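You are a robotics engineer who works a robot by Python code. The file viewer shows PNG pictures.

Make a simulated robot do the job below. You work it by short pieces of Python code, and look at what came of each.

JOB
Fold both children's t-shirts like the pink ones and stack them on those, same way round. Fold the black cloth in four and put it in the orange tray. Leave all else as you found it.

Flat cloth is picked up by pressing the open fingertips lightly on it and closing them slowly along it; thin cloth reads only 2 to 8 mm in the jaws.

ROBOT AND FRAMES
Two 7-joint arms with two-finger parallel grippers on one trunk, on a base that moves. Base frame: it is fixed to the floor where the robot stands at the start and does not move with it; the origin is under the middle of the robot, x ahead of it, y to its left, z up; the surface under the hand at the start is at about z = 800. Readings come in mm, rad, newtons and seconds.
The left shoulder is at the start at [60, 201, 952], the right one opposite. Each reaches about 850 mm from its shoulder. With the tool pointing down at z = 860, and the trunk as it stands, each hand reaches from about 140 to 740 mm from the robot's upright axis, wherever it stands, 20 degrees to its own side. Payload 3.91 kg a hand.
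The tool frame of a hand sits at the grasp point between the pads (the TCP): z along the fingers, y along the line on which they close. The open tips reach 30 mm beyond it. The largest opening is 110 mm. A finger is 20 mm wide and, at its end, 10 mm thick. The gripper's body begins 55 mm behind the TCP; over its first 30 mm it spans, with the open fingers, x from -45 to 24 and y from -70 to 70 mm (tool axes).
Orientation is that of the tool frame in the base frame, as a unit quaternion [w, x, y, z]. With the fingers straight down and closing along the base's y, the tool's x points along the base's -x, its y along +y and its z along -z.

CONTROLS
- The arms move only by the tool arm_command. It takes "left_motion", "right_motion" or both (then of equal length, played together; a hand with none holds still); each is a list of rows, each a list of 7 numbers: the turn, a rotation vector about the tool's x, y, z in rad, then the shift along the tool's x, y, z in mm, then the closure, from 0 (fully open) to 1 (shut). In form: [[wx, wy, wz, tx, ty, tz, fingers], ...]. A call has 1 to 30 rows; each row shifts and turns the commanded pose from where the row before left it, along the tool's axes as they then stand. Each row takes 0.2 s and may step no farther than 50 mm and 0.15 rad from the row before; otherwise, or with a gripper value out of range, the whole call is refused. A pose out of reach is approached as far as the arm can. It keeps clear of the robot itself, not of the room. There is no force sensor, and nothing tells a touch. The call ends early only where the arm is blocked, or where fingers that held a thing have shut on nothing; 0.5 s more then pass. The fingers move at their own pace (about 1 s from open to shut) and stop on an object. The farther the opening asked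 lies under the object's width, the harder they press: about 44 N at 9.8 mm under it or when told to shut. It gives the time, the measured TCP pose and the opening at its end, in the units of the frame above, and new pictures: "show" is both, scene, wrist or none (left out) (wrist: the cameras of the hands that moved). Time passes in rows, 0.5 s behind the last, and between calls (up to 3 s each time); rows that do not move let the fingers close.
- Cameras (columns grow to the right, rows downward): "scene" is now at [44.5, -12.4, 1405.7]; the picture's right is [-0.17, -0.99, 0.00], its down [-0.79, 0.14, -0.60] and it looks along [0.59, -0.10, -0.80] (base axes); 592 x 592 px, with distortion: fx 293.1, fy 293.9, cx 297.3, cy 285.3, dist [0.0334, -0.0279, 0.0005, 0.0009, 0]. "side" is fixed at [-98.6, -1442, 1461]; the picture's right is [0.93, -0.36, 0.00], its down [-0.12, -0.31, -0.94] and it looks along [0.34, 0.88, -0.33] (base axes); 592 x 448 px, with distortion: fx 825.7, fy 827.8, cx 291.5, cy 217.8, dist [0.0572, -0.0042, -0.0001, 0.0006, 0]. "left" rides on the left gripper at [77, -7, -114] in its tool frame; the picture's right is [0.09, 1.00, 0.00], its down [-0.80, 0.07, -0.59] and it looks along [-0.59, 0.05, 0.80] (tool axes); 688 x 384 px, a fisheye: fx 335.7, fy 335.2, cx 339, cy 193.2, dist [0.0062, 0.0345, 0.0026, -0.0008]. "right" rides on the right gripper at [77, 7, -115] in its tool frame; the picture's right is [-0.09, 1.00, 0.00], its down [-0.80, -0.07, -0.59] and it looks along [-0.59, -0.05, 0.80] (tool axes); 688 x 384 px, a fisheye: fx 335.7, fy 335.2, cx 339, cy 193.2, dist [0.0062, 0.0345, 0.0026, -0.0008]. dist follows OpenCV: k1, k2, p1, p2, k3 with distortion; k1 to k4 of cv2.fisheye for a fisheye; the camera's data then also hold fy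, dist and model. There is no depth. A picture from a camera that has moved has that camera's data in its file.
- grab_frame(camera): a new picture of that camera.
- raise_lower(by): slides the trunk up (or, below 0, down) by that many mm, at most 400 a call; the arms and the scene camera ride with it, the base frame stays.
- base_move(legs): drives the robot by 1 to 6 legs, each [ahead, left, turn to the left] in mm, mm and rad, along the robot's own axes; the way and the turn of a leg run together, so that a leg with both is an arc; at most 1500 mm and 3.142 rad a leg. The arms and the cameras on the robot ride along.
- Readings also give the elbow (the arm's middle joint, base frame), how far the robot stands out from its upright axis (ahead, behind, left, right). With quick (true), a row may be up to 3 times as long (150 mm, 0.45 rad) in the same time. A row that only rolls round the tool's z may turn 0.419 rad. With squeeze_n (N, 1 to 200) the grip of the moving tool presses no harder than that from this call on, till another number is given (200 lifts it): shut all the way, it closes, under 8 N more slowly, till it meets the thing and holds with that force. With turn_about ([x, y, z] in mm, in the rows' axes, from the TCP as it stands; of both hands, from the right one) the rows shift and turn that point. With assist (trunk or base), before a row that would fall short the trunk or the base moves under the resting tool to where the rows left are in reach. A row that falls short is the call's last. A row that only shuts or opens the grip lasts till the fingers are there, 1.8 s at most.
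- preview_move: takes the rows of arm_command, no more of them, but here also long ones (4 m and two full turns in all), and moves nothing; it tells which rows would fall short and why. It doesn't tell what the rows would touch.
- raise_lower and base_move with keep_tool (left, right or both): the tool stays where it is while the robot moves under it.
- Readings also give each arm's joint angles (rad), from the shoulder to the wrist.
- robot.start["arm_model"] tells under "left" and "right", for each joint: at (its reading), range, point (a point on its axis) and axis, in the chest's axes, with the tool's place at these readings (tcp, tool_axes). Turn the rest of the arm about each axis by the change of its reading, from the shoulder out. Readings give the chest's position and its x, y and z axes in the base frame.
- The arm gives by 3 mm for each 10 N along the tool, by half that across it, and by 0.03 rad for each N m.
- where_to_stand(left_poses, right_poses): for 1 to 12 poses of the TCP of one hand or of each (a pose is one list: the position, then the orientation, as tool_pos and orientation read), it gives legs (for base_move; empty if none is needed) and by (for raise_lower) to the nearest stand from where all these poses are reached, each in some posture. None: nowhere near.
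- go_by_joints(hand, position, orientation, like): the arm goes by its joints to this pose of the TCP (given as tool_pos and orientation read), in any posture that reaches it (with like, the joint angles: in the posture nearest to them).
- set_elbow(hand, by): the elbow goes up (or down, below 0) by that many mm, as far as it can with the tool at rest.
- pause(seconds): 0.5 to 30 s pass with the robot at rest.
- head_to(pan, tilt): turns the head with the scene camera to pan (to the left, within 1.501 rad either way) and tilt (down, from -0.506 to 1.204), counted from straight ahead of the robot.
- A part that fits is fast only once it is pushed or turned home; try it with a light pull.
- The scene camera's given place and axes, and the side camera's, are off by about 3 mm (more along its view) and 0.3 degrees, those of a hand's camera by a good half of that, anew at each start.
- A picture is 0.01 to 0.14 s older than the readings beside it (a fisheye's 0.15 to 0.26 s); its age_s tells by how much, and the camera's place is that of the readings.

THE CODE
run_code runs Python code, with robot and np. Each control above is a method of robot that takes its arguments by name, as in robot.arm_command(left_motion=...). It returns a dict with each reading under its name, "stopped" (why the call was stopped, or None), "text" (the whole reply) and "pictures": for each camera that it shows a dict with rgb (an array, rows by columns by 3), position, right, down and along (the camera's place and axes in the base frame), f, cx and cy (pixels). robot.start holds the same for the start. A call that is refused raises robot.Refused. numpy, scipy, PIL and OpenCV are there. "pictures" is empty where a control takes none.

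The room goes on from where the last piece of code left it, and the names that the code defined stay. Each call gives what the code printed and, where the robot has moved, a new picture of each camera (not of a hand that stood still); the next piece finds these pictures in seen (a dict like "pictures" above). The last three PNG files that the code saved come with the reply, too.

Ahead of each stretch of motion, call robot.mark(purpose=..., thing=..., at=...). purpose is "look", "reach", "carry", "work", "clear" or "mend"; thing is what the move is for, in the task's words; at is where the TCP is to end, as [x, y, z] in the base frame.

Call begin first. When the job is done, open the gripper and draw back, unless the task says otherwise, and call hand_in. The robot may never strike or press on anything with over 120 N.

Request:
begin()

```text
The code runs in /workdir/runs/start0.
time_s: 0.0
left_tool_pos: [397.6, 201.3, 1006.1]
left_orientation: [-0.001, 0.0, 1.0, 0.0]
left_gripper_width: 110.0
left_joint angles: [-0.227, 0.147, 0.038, 1.717, -0.349, 1.386, 0.349]
left_elbow: [108.0, 306.0, 1270.0]
right_tool_pos: [364.0, -99.1, 1048.6]
right_orientation: [-0.002, 0.001, 1.0, 0.001]
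right_gripper_width: 110.0
right_joint angles: [-0.485, 0.185, 0.112, 1.655, -0.305, 1.51, 0.651]
right_elbow: [115.0, -288.0, 1274.0]
trunk travel left (down, up): [-396.0, 194.0]
robot x, y, heading: [0.5, -1.1, -0.002]
stands out: [450.0, 290.0, 380.0, 360.0]
chest position: [1.2, 0.2, 951.4]
chest axes: [[1.0, 0.0, -0.0013], [0.0, 1.0, -0.0002], [0.0013, 0.0002, 1.0]]
head pan, tilt: [-0.171, 0.93]
at 0 s; pictures: scene, right, left, side
```

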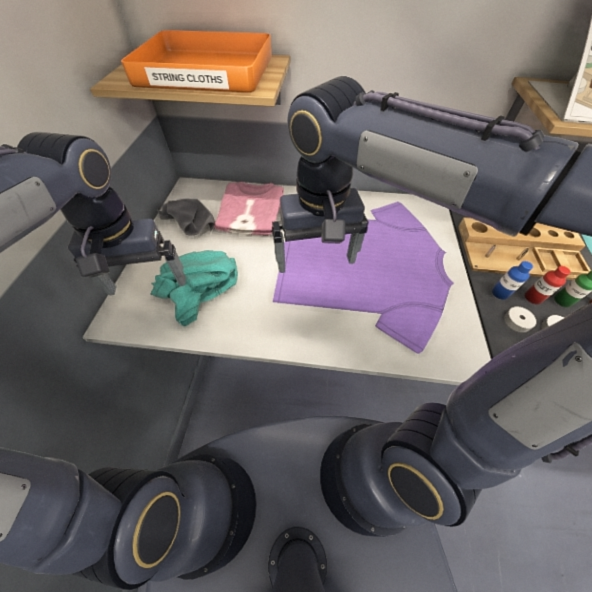

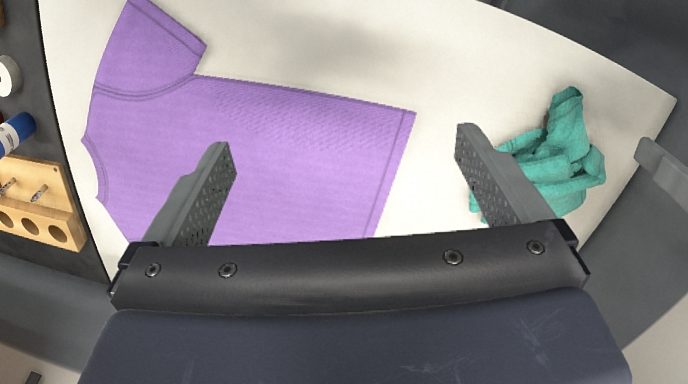

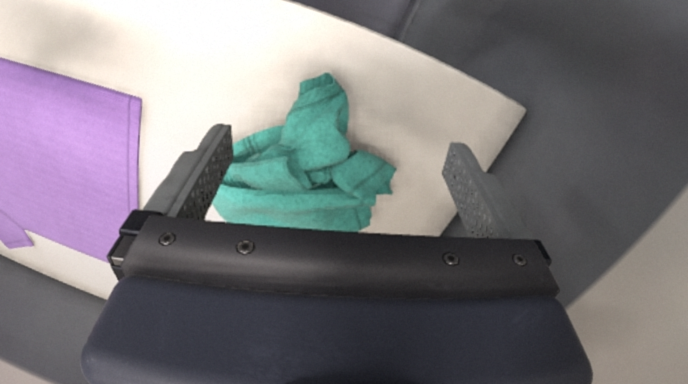

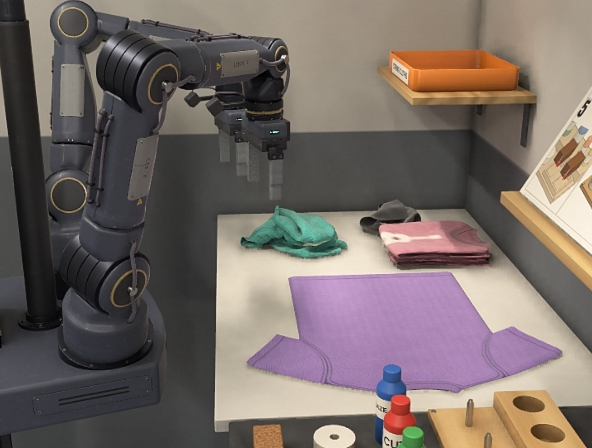

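```python
import numpy as np, cv2
from PIL import Image
s=robot.start
print(s.keys())
for k,v in s['pictures'].items():
    print(k,{a:(b if a!='rgb' else b.shape) for a,b in v.items()})
print(s['arm_model'])
def save(img,name,scale=1,crop=None):
    if crop is not None:
        img=img[crop[1]:crop[3],crop[0]:crop[2]]
    img=cv2.resize(np.ascontiguousarray(img),None,fx=scale,fy=scale,interpolation=cv2.INTER_CUBIC)
    Image.fromarray(img).save(name)
save(s['pictures']['scene']['rgb'],'a.png',3,(60,10,520,400))
save(s['pictures']['side']['rgb'],'b.png',3,(200,180,592,448))
save(s['pictures']['side']['rgb'],'c.png',8,(350,190,510,280))
```

```text
dict_keys(['stopped', 'text', 'time_s', 'left_tool_pos', 'left_orientation', 'left_gripper_width', 'left_joint angles', 'left_elbow', 'right_tool_pos', 'right_orientation', 'right_gripper_width', 'right_joint angles', 'right_elbow', 'trunk travel left (down, up)', 'robot x, y, heading', 'stands out', 'chest position', 'chest axes', 'head pan, tilt', 'pictures', 'arm_model'])
scene {'position': array([  44.5,  -12.4, 1405.7]), 'right': array([-1.708e-01, -9.853e-01,  4.000e-04]), 'down': array([-0.7911,  0.1369, -0.5961]), 'along': array([ 0.5873, -0.1021, -0.8029]), 'f': 293.1, 'cx': 297.3, 'cy': 285.3, 'fy': 293.9, 'dist': array([ 0.0334, -0.0279,  0.0005,  0.0009,  0.    ]), 'model': 'radial', 'age_s': 0.093, 'rgb': (592, 592, 3)}
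right {'position': array([ 287. ,  -92. , 1163.3]), 'right': array([0.0898, 0.9959, 0.0018]), 'down': array([ 0.8026, -0.0734,  0.5919]), 'along': array([ 0.5897, -0.0517, -0.806 ]), 'f': 335.7, 'cx': 339.0, 'cy': 193.2, 'fy': 335.2, 'dist': array([ 0.0062,  0.0345,  0.0026, -0.0008]), 'model': 'fisheye', 'age_s': 0.196, 'rgb': (384, 688, 3)}
left {'position': array([ 320.3,  193.9, 1120.8]), 'right': array([-8.900e-02,  9.961e-01,  2.000e-04]), 'down': array([0.8012, 0.0715, 0.5942]), 'along': array([ 0.5918,  0.0531, -0.8043]), 'f': 335.7, 'cx': 339.0, 'cy': 193.2, 'fy': 335.2, 'dist': array([ 0.0062,  0.0345,  0.0026, -0.0008]), 'model': 'fisheye', 'age_s': 0.181, 'rgb': (384, 688, 3)}
side {'position': array([  -98.6, -1442. ,  1461. ]), 'right': array([ 0.9332, -0.3594,  0.    ]), 'down': array([-0.1189, -0.3088, -0.9437]), 'along': array([ 0.3392,  0.8806, -0.3309]), 'f': 825.7, 'cx': 291.5, 'cy': 217.8, 'fy': 827.8, 'dist': array([ 0.0572, -0.0042, -0.0001,  0.0006,  0.    ]), 'model': 'radial', 'age_s': 0.096, 'rgb': (448, 592, 3)}
{'left': {'at': [-0.22637, 0.14661, 0.03875, 1.71705, -0.34976, 1.38527, 0.34924], 'range': [[-2.25147, 2.25147], [-1.46608, 2.05949], [-2.56563, 2.56563], [0.03491, 2.6529], [-2.86234, 2.86234], [-2.00713, 2.00713], [-3.00197, 3.00197]], 'point': [[59.0, 146.1, -150.9], [58.8, 201.2, 0.3], [73.1, 232.5, 95.7], [106.4, 305.4, 318.3], [198.7, 271.9, 300.0], [394.7, 200.7, 261.1], [394.8, 200.8, 191.1]], 'axis': [[-0.0012, 0.3427, 0.9395], [0.2248, 0.9155, -0.3337], [-0.1411, -0.3083, -0.9408], [0.2619, 0.9048, -0.3358], [-0.924, 0.3356, 0.1836], [0.3416, 0.9399, 0.0011], [-0.0012, -0.0008, 1.0]], 'slides': [False, False, False, False, False, False, False], 'tcp': [395.0, 200.9, 56.1], 'tool_axes': [[-1.0, -0.0007, -0.0012], [-0.0007, 1.0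, 0.0008], [0.0012, 0.0008, -1.0]]}, 'right': {'at': [-0.4852, 0.18518, 0.1124, 1.65527, -0.30508, 1.50901, 0.65118], 'range': [[-2.25147, 2.25147], [-1.46608, 2.05949], [-2.56563, 2.56563], [0.03491, 2.6529], [-2.86234, 2.86234], [-2.00713, 2.00713], [-3.00197, 3.00197]], 'point': [[59.0, -146.4, -150.9], [58.8, -201.6, 0.3], [75.1, -227.6, 96.9], [113.4, -288.3, 322.4], [192.8, -228.1, 316.3], [361.5, -100.0, 303.3], [361.4, -99.8, 233.3]], 'axis': [[0.0012, 0.3431, -0.9393], [-0.4668, 0.8309, 0.3029], [0.1617, -0.2565, 0.9529], [-0.5614, 0.7703, 0.3026], [0.7951, 0.6034, -0.061], [-0.6044, 0.7967, 0.003], [-0.0012, 0.0028, -1.0]], 'slides': [False, False, False, False, False, False, False], 'tcp': [361.2, -99.5, 98.3], 'tool_axes': [[-1.0, 0.0021, 0.0012], [0.0021, 1.0, 0.0028], [-0.0012, 0.0028, -1.0]]}}
at 0 s; pictures: a.png, b.png, c.png
```

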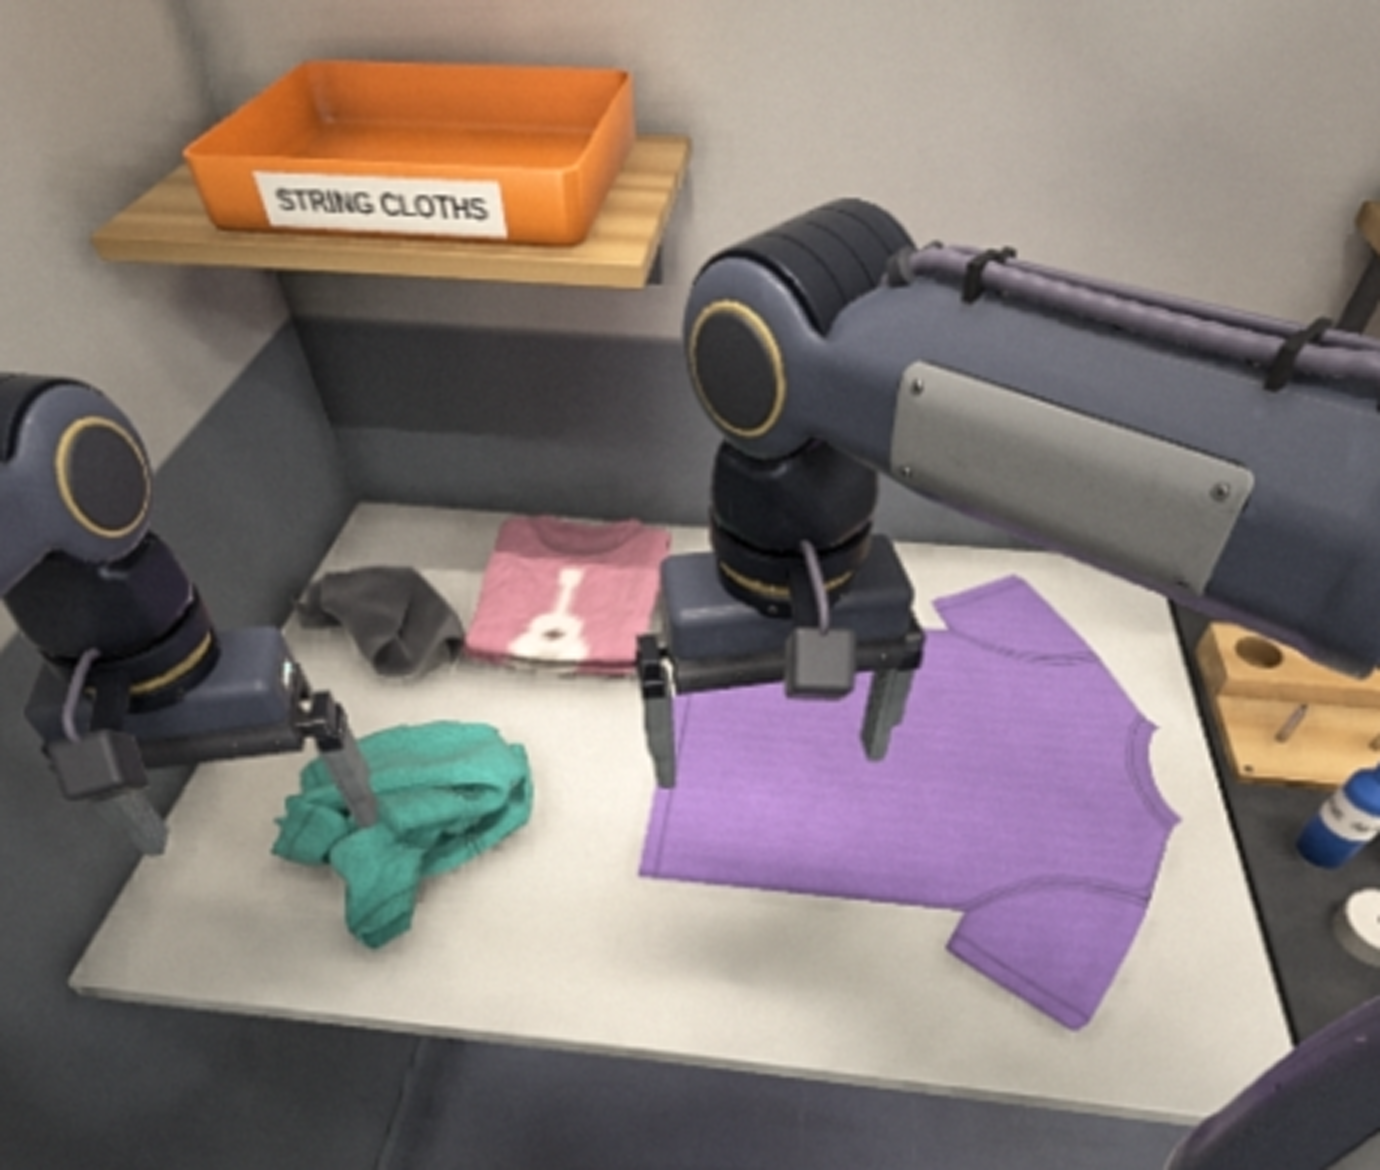

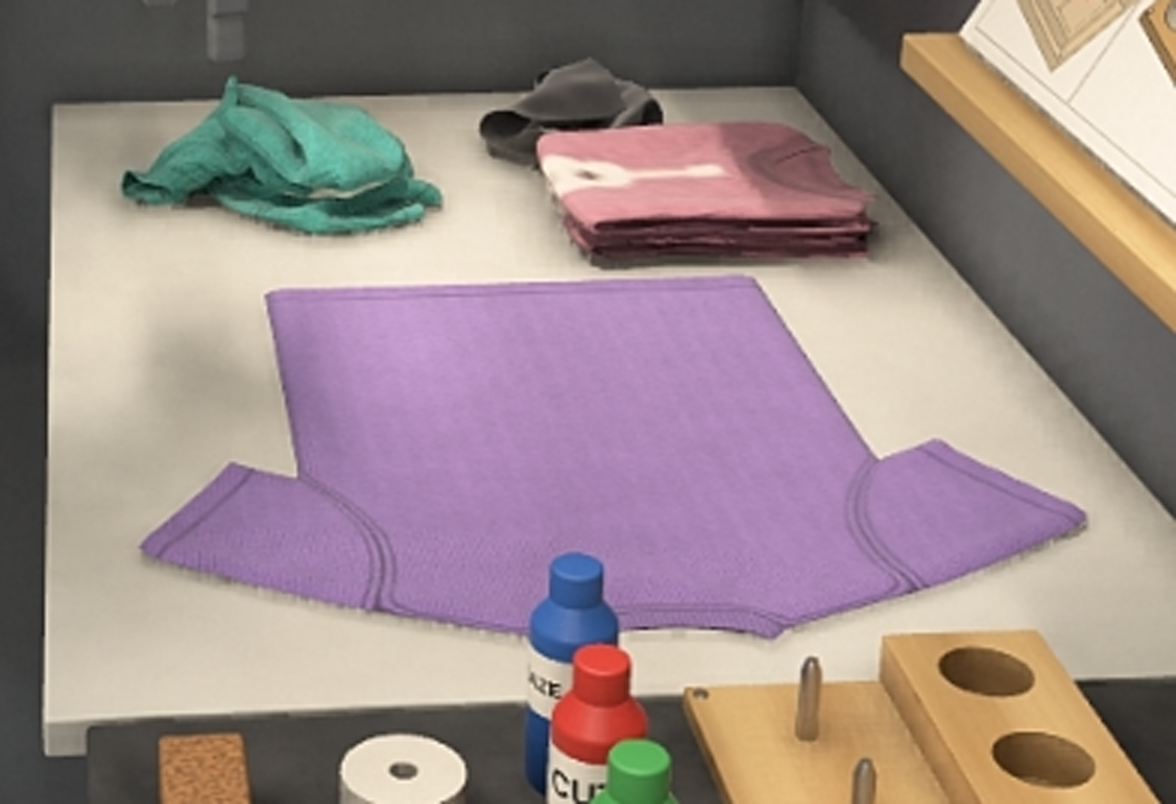

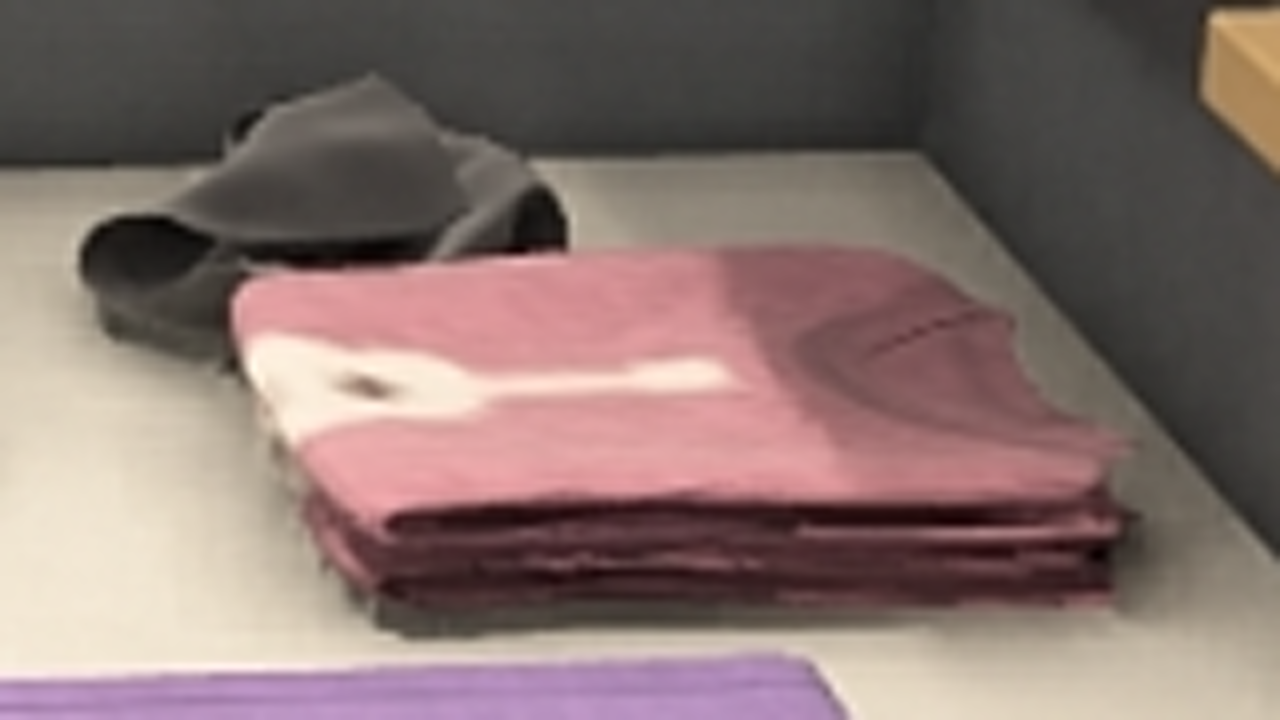

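```python
from scipy.spatial.transform import Rotation as Rot
def proj(c,P):
    P=np.asarray(P,float); sh=P.shape[:-1]
    d=P.reshape(-1,3)-c['position']
    X=d@c['right'];Y=d@c['down'];Z=d@c['along']
    k=c['dist']
    if c['model']=='fisheye':
        r=np.hypot(X,Y); th=np.arctan2(r,Z)
        td=th*(1+k[0]*th**2+k[1]*th**4+k[2]*th**6+k[3]*th**8)
        x=X/np.maximum(r,1e-9)*td;y=Y/np.maximum(r,1e-9)*td
        bad=th>1.3
    else:
        x0=X/Z;y0=Y/Z;r2=x0**2+y0**2
        rad=1+k[0]*r2+k[1]*r2**2+k[4]*r2**3
        x=x0*rad+2*k[2]*x0*y0+k[3]*(r2+2*x0**2);y=y0*rad+k[2]*(r2+2*y0**2)+2*k[3]*x0*y0
        bad=(Z<=0)|(r2>2.6)
    uv=np.stack([c['f']*x+c['cx'],c['fy']*y+c['cy']],-1)
    uv[bad]=-1e4
    return uv.reshape(sh+(2,))
def ray(c,u,v):
    K=np.array([[c['f'],0,c['cx']],[0,c['fy'],c['cy']],[0,0,1]])
    p=np.array([[[u,v]]],float)
    if c['model']=='fisheye': q=cv2.fisheye.undistortPoints(p,K,np.array(c['dist'],float))[0,0]
    else: q=cv2.undistortPoints(p,K,np.array(c['dist'],float))[0,0]
    d=q[0]*c['right']+q[1]*c['down']+c['along']
    return d/np.linalg.norm(d)
def bp(c,u,v,z=800):
    d=ray(c,u,v); t=(z-c['position'][2])/d[2]
    return c['position']+t*d
def tri(*obs):
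    A=np.zeros((3,3));b=np.zeros(3);L=[]
    for c,u,v in obs:
        d=ray(c,u,v);M=np.eye(3)-np.outer(d,d);A+=M;b+=M@c['position'];L.append((M,c['position']))
    p=np.linalg.solve(A,b)
    return p.round(1),[round(float(np.linalg.norm(M@(p-o))),1) for M,o in L]
def ortho(c,name=None,z=800,xr=(200,950),yr=(-650,500),sc=1.2,grid=50,gain=1,gamma=1,pts=None):
    # up = +x , left = +y
    W=int((yr[1]-yr[0])*sc);H=int((xr[1]-xr[0])*sc)
    ys=yr[1]-(np.arange(W)+.5)/sc; xs=xr[1]-(np.arange(H)+.5)/sc
    Y,X=np.meshgrid(ys,xs)
    uv=proj(c,np.stack([X,Y,np.full_like(X,z)],-1)).astype(np.float32)
    im=cv2.remap(c['rgb'],uv[...,0],uv[...,1],cv2.INTER_CUBIC)
    if gain!=1 or gamma!=1: im=np.clip(255*((im/255.)**gamma)*gain,0,255).astype(np.uint8)
    raw=im.copy()
    if grid:
        ov=im.copy()
        for x in range(int(np.ceil(xr[0]/grid)*grid),int(xr[1])+1,grid):
            r=int((xr[1]-x)*sc);cv2.line(ov,(0,r),(W,r),(255,255,0),1)
        for y in range(int(np.ceil(yr[0]/grid)*grid),int(yr[1])+1,grid):
            q=int((yr[1]-y)*sc);cv2.line(ov,(q,0),(q,H),(255,255,0),1)
        im=cv2.addWeighted(ov,.3,im,.7,0)
        for x in range(int(np.ceil(xr[0]/grid)*grid),int(xr[1])+1,grid):
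            r=int((xr[1]-x)*sc);cv2.putText(im,str(x),(2,r-2),0,.4,(255,0,0),1)
        for y in range(int(np.ceil(yr[0]/grid)*grid),int(yr[1])+1,grid):
            q=int((yr[1]-y)*sc);cv2.putText(im,str(y),(q+1,12),0,.4,(255,0,0),1)
    if pts is not None:
        for p in pts: cv2.circle(im,(int((yr[1]-p[1])*sc),int((xr[1]-p[0])*sc)),4,(255,0,0),1)
    if name: Image.fromarray(im).save(name)
    return raw
P0=s['pictures']
ortho(P0['scene'],'a.png');ortho(P0['side'],'b.png');ortho(P0['right'],'c.png')
sc,sd,rc,lc=P0['scene'],P0['side'],P0['right'],P0['left']
print('hem near',tri((sc,273.3,301.5),(sd,288.5,277.5),(rc,417,112),(lc,142,97)))
print('sleeve near',tri((sc,420,353),(sd,246.5,362.5)))
print('sleeve near in',tri((sc,375.5,325),(sd,277,334.5),(rc,207,45)))
print('table corner',tri((sc,83,338),(sd,217.5,214.5),(rc,677,98),(lc,526,110)))
print('table far corner',tri((sc,179,177.5),(sd,465,209)))
```

```text
hem near (array([444.7, -16.7, 799.9]), [6.7, 0.8, 3.9, 2.7])
sleeve near (array([ 257.8, -319.6,  804.2]), [1.5, 1.5])
sleeve near in (array([ 337.5, -244.4,  803.6]), [4.6, 1.8, 3.4])
table corner (array([421.1, 412. , 800.9]), [3.0, 3.3, 4.3, 1.1])
table far corner (array([1018. ,  239.1,  797.2]), [4.0, 4.0])
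at 0 s; pictures: a.png, b.png, c.png
```

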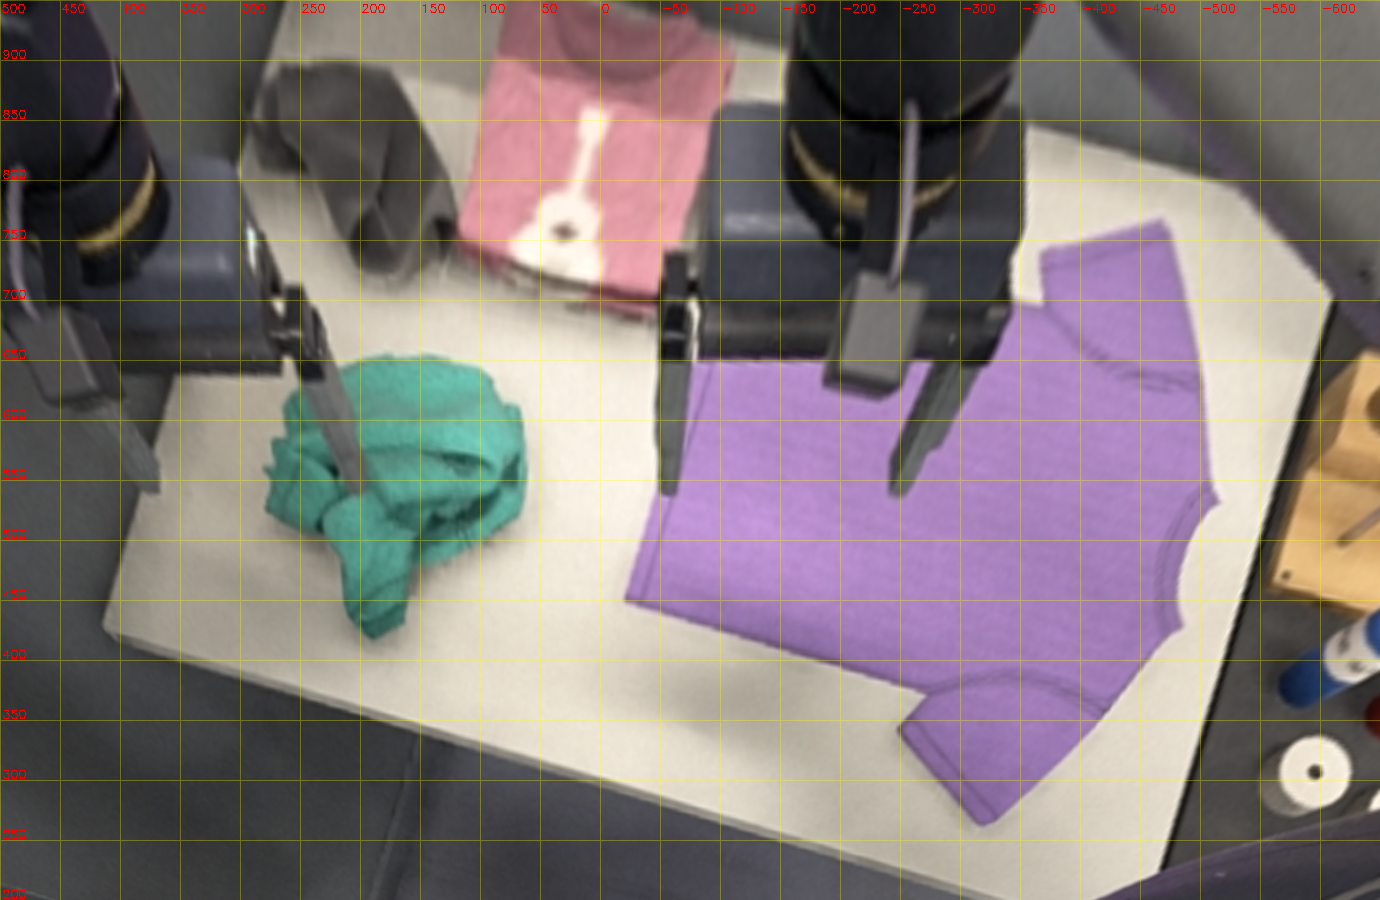

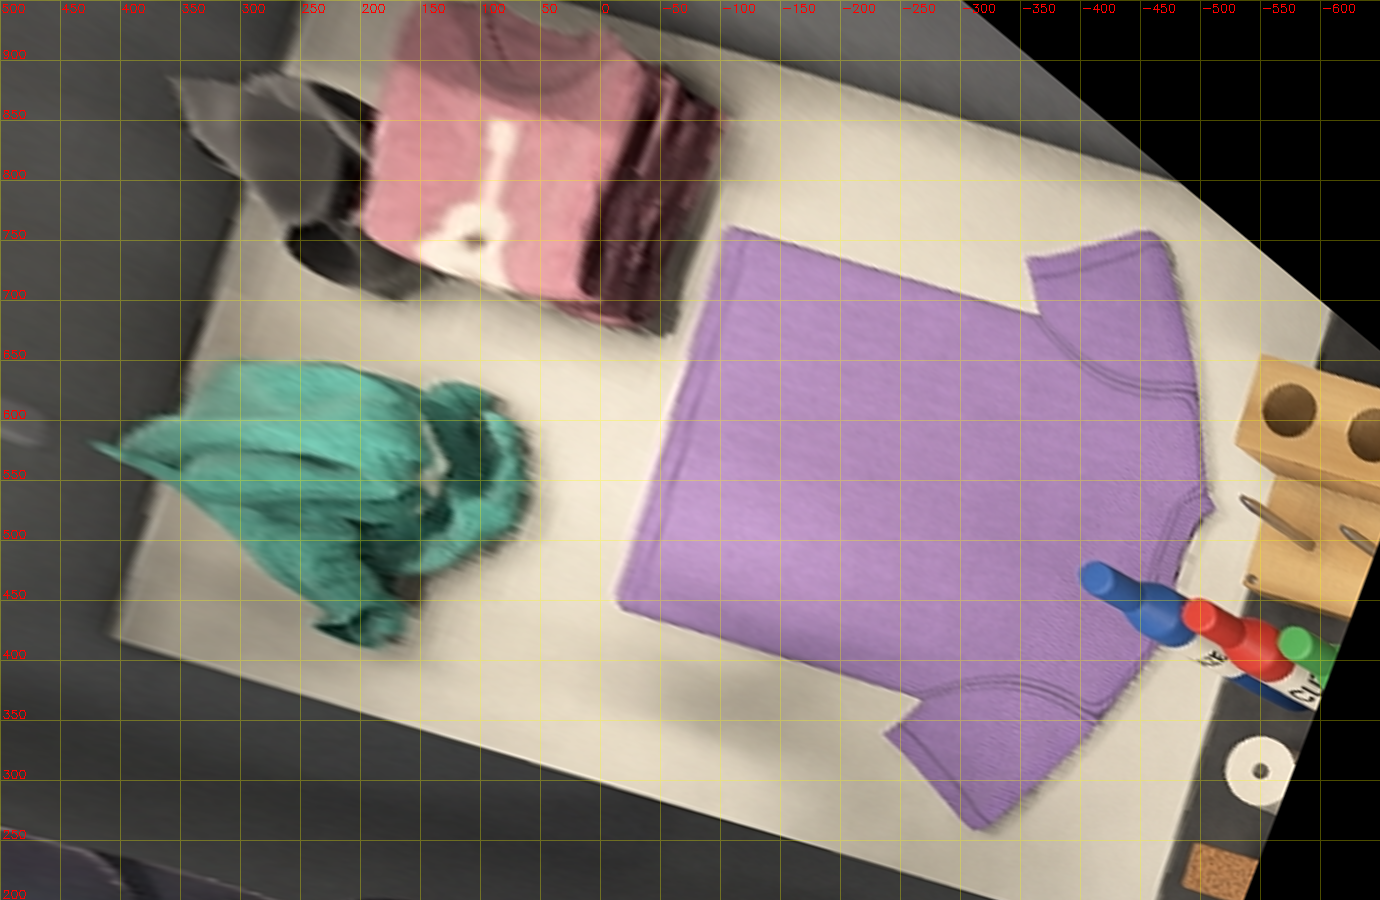

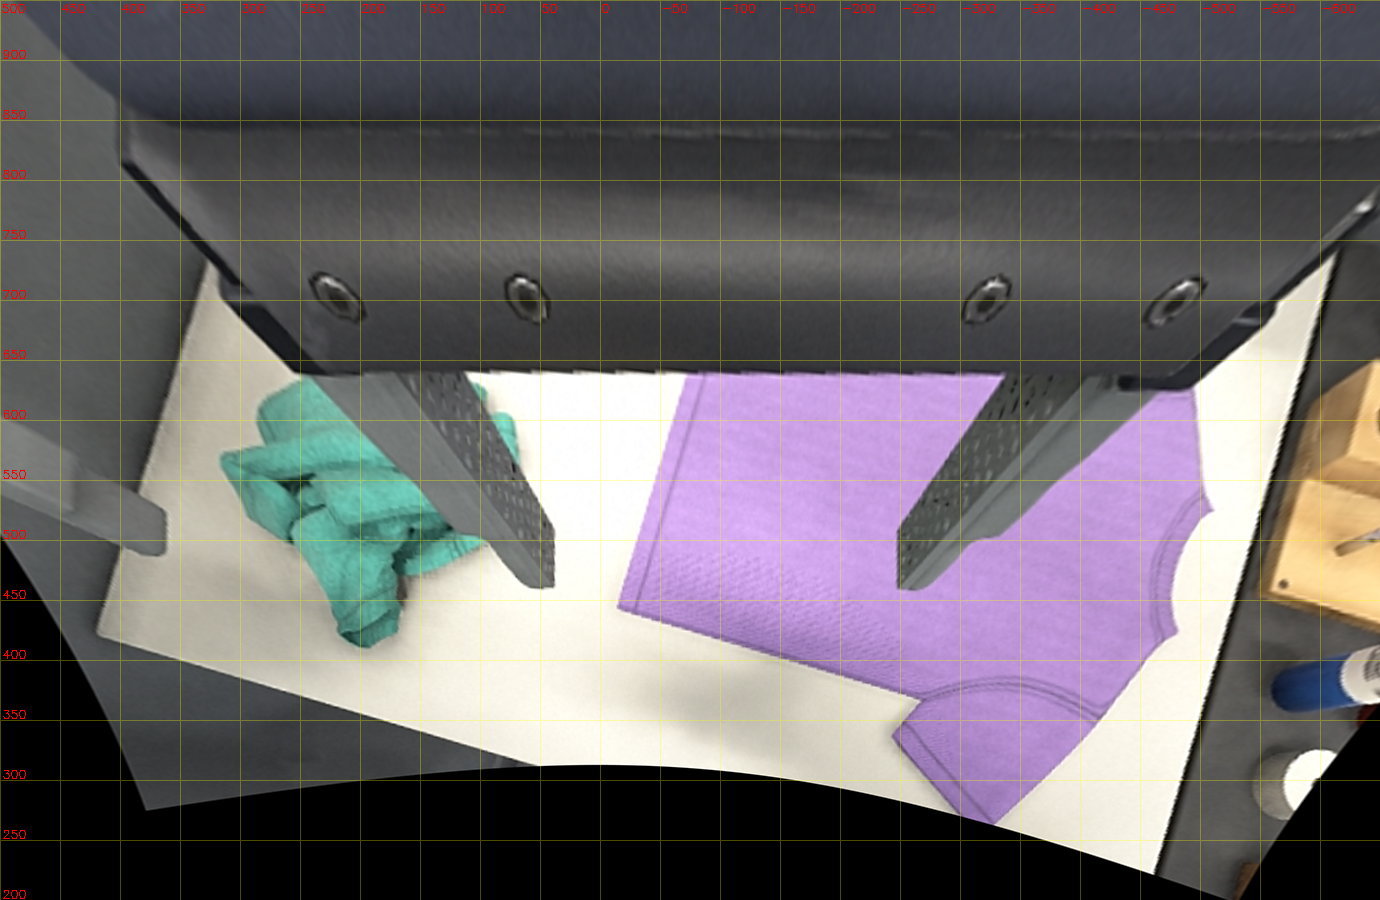

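```python
save(sd['rgb'],'a.png',6,(365,30,560,160))
save(sc['rgb'],'b.png',6,(80,15,310,125))
save(sc['rgb'],'c.png',8,(150,170,300,250))
```

```text
at 0 s; pictures: a.png, b.png, c.png
```

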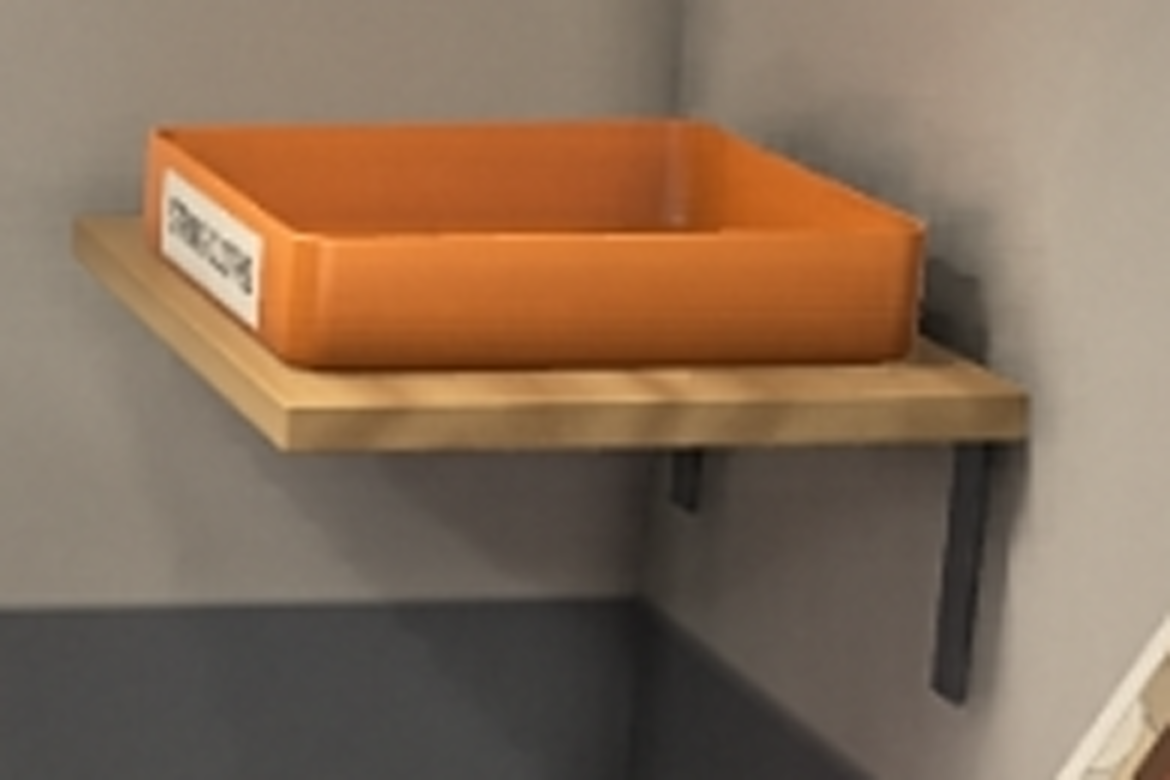

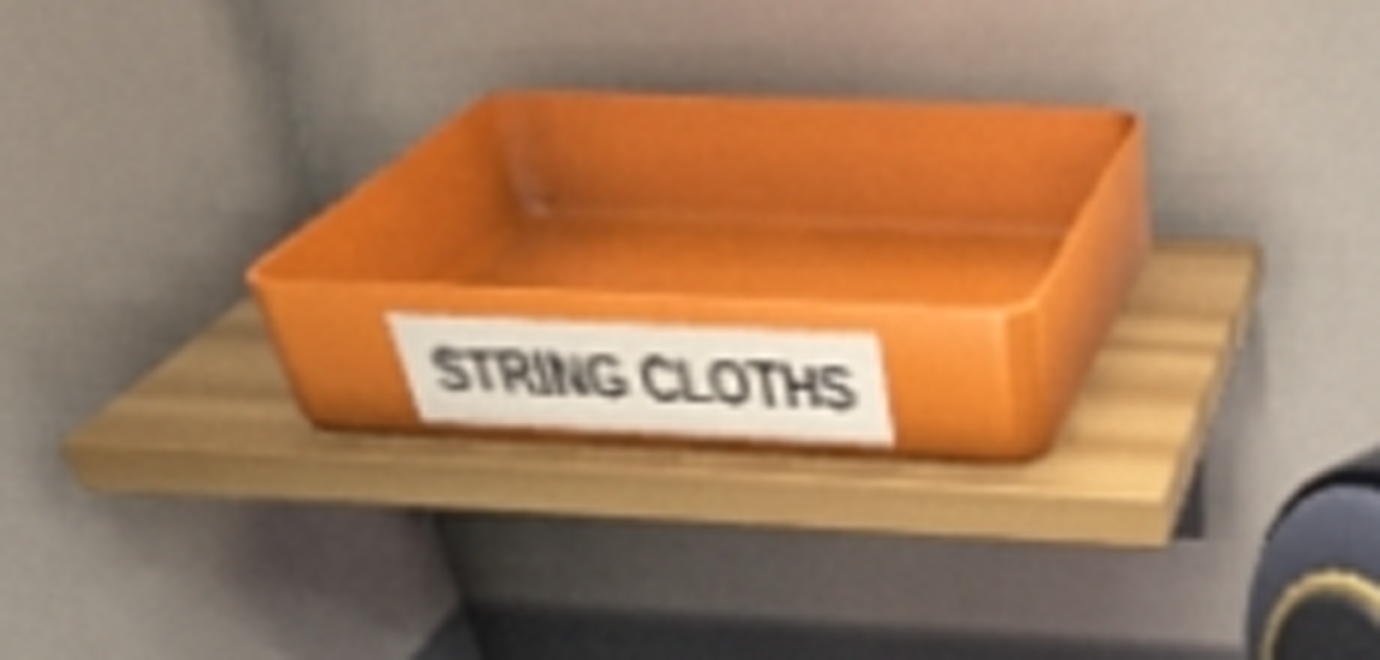

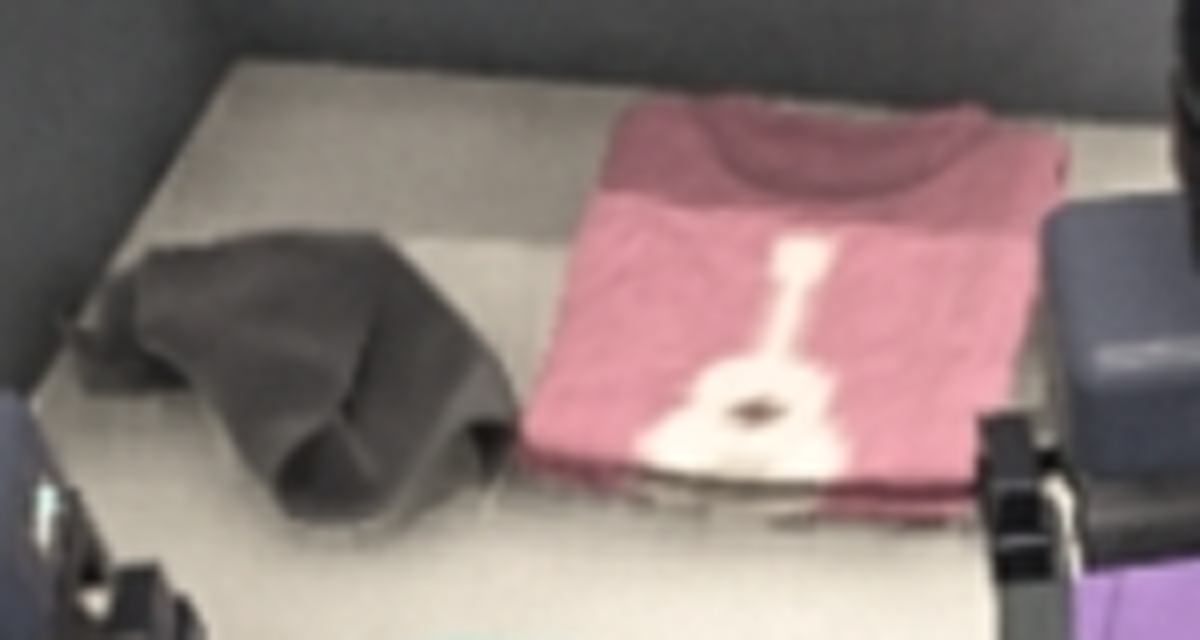

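```python
TH=np.radians(-16.2)
EU=np.array([np.cos(TH),np.sin(TH),0]);EV=np.array([-np.sin(TH),np.cos(TH),0]);EZ=np.array([0,0,1.])
RT=np.stack([EU,EV,EZ],1)
def T(p): return (np.asarray(p,float)@RT).round(1)      # base -> table axes
def B(p): return RT@np.asarray(p,float)
def px(o,scale,x,y): return (o[0]+(x+.5)/scale-.5,o[1]+(y+.5)/scale-.5)
A=lambda x,y:px((365,30),6,x,y); Bq=lambda x,y:px((80,15),6,x,y); C=lambda x,y:px((150,170),8,x,y); D=lambda x,y:px((350,190),8,x,y)
def tt(n,a,b):
    p,e=tri((sd,*a),(sc,*b));print(n,T(p),e)
tt('shelf FR top',A(287,408),Bq(1165,502))
tt('shelf FR bot',A(287,450),Bq(1165,545))
tt('shelf FL top',A(75,220),Bq(63,442))
tt('shelf BR top',A(1027,395),Bq(1260,245))
tt('tray FR',A(305,235),Bq(1025,308))
tt('tray FL',A(153,130),Bq(250,275))
tt('tray BR',A(920,225),Bq(1140,115))
tt('tray BL',A(700,122),Bq(492,93))
tt('hole',D(365,385),C(757,411))
tt('guitar head',D(725,372),C(805,238))
tt('pink FL',D(238,290),C(522,440))
tt('pink BR',D(1100,480),C(1062,140))
tt('pink BL',D(860,250),C(635,105))
tt('collar R',D(1130,440),C(980,108))
tt('collar L',D(1010,315),C(735,98))
for n,p in dict(FL=(421,412,800),BL=(1018,239,800),hemN=(444.7,-16.7,800)).items(): print(n,T(p))
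def orthoT(c,name=None,z=800,ur=(250,950),vr=(-450,560),sc=1.35,grid=50,gain=1,gamma=1,pts=None):
    c2=dict(c)
    for k in('position','right','down','along'): c2[k]=np.asarray(c[k])@RT
    return ortho(c2,name,z,ur,vr,sc,grid,gain,gamma,pts)
orthoT(sc,'a.png');orthoT(sd,'b.png');orthoT(sc,'c.png',z=830,ur=(640,940),vr=(100,540),sc=3)
```

```text
shelf FR top [ 668.   115.8 1159.2] [2.5, 2.5]
shelf FR bot [ 669.1  116.8 1145.8] [2.7, 2.7]
shelf FL top [ 670.2  492.9 1160.1] [3.9, 3.9]
shelf BR top [ 905.8  115.2 1159.7] [3.5, 3.5]
tray FR [ 680.9  158.3 1206.2] [2.4, 2.4]
tray FL [ 681.9  409.2 1205.9] [4.0, 4.0]
tray BR [ 880.6  156.4 1206.4] [2.6, 2.6]
tray BL [ 887.1  411.6 1205.3] [4.0, 4.0]
hole [672.4 223.  836.8] [3.7, 3.7]
guitar head [771.1 226.2 836.4] [3.7, 3.7]
pink FL [652.5 304.3 834.1] [2.5, 2.5]
pink BR [845.2 137.5 836.6] [2.5, 2.5]
pink BL [831.  305.7 843.9] [6.6, 6.6]
collar R [865.4 174.1 833.6] [3.3, 3.3]
collar L [863.8 275.2 831.5] [3.2, 3.2]
FL [289.3 513.1 800. ]
BL [910.9 513.5 800. ]
hemN [431.7 108.  800. ]
at 0 s; pictures: a.png, b.png, c.png
```

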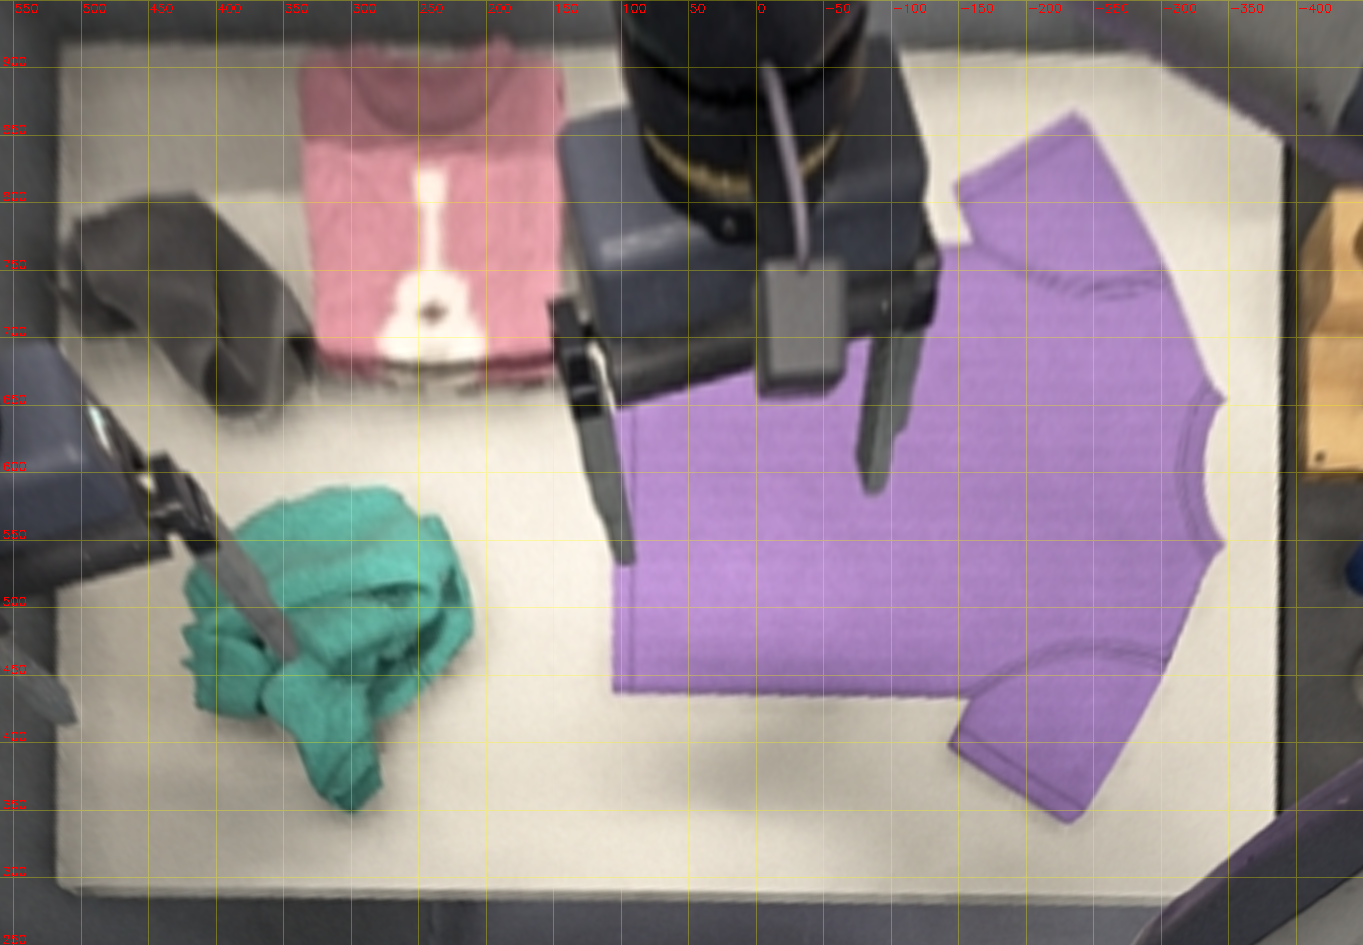

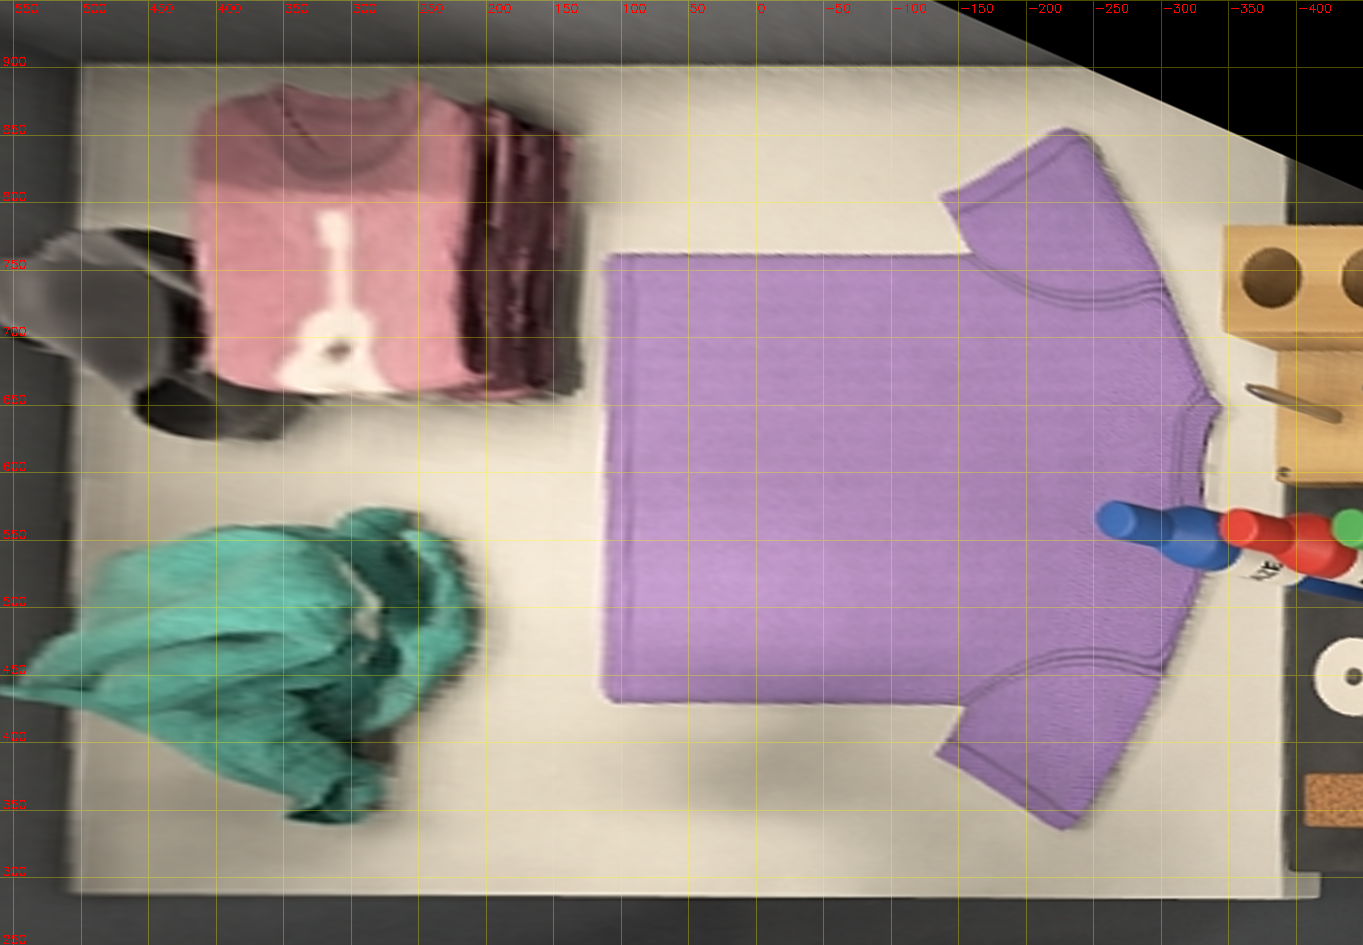

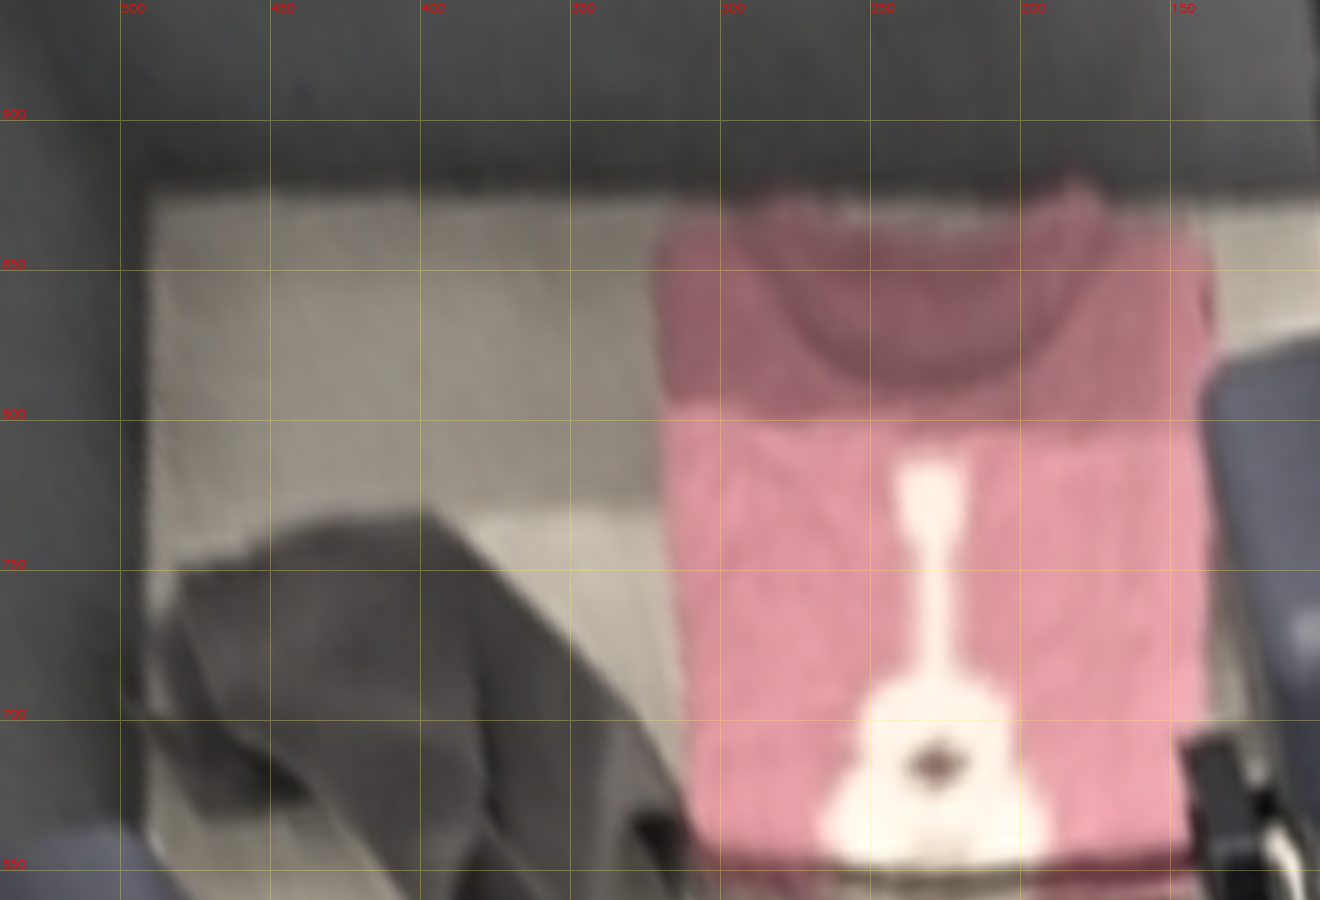

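```python
tt('wall corner',(471.5,129.5),(156.5,116.5))
tt('ledge corner',(501,192),(514,80))
tt('blue cap',(392,369),(527,265))
tt('red cap',(401,400),(564,270))
for z in (700,750,780,800): print(z,bp(sc,310,416,z),bp(sd,165,335,z))
save(sd['rgb'],'a.png',4,(0,200,300,448))
save(sc['rgb'],'b.png',2.2)
save(lc['rgb'],'c.png',5,(190,55,420,245))
```

```text
wall corner [911.6 514.9 999.2] [2.8, 2.8]
ledge corner [ 705.8 -337.4 1153.3] [42.6, 42.6]
blue cap [ 523.8 -454.8  908.2] [0.8, 0.8]
red cap [ 519.1 -530.9  907.9] [0.2, 0.2]
700 [196.94432818 -67.89930541 700.        ] [196.04163098  20.16353968 700.        ]
750 [186.14339803 -63.96708879 750.        ] [176.68278532 -75.90502403 750.        ]
780 [179.66283994 -61.60775882 780.        ] [ 165.06747792 -133.54616226  780.        ]
800 [175.34246787 -60.03487217 800.        ] [ 157.32393965 -171.97358774  800.        ]
at 0 s; pictures: a.png, b.png, c.png
```

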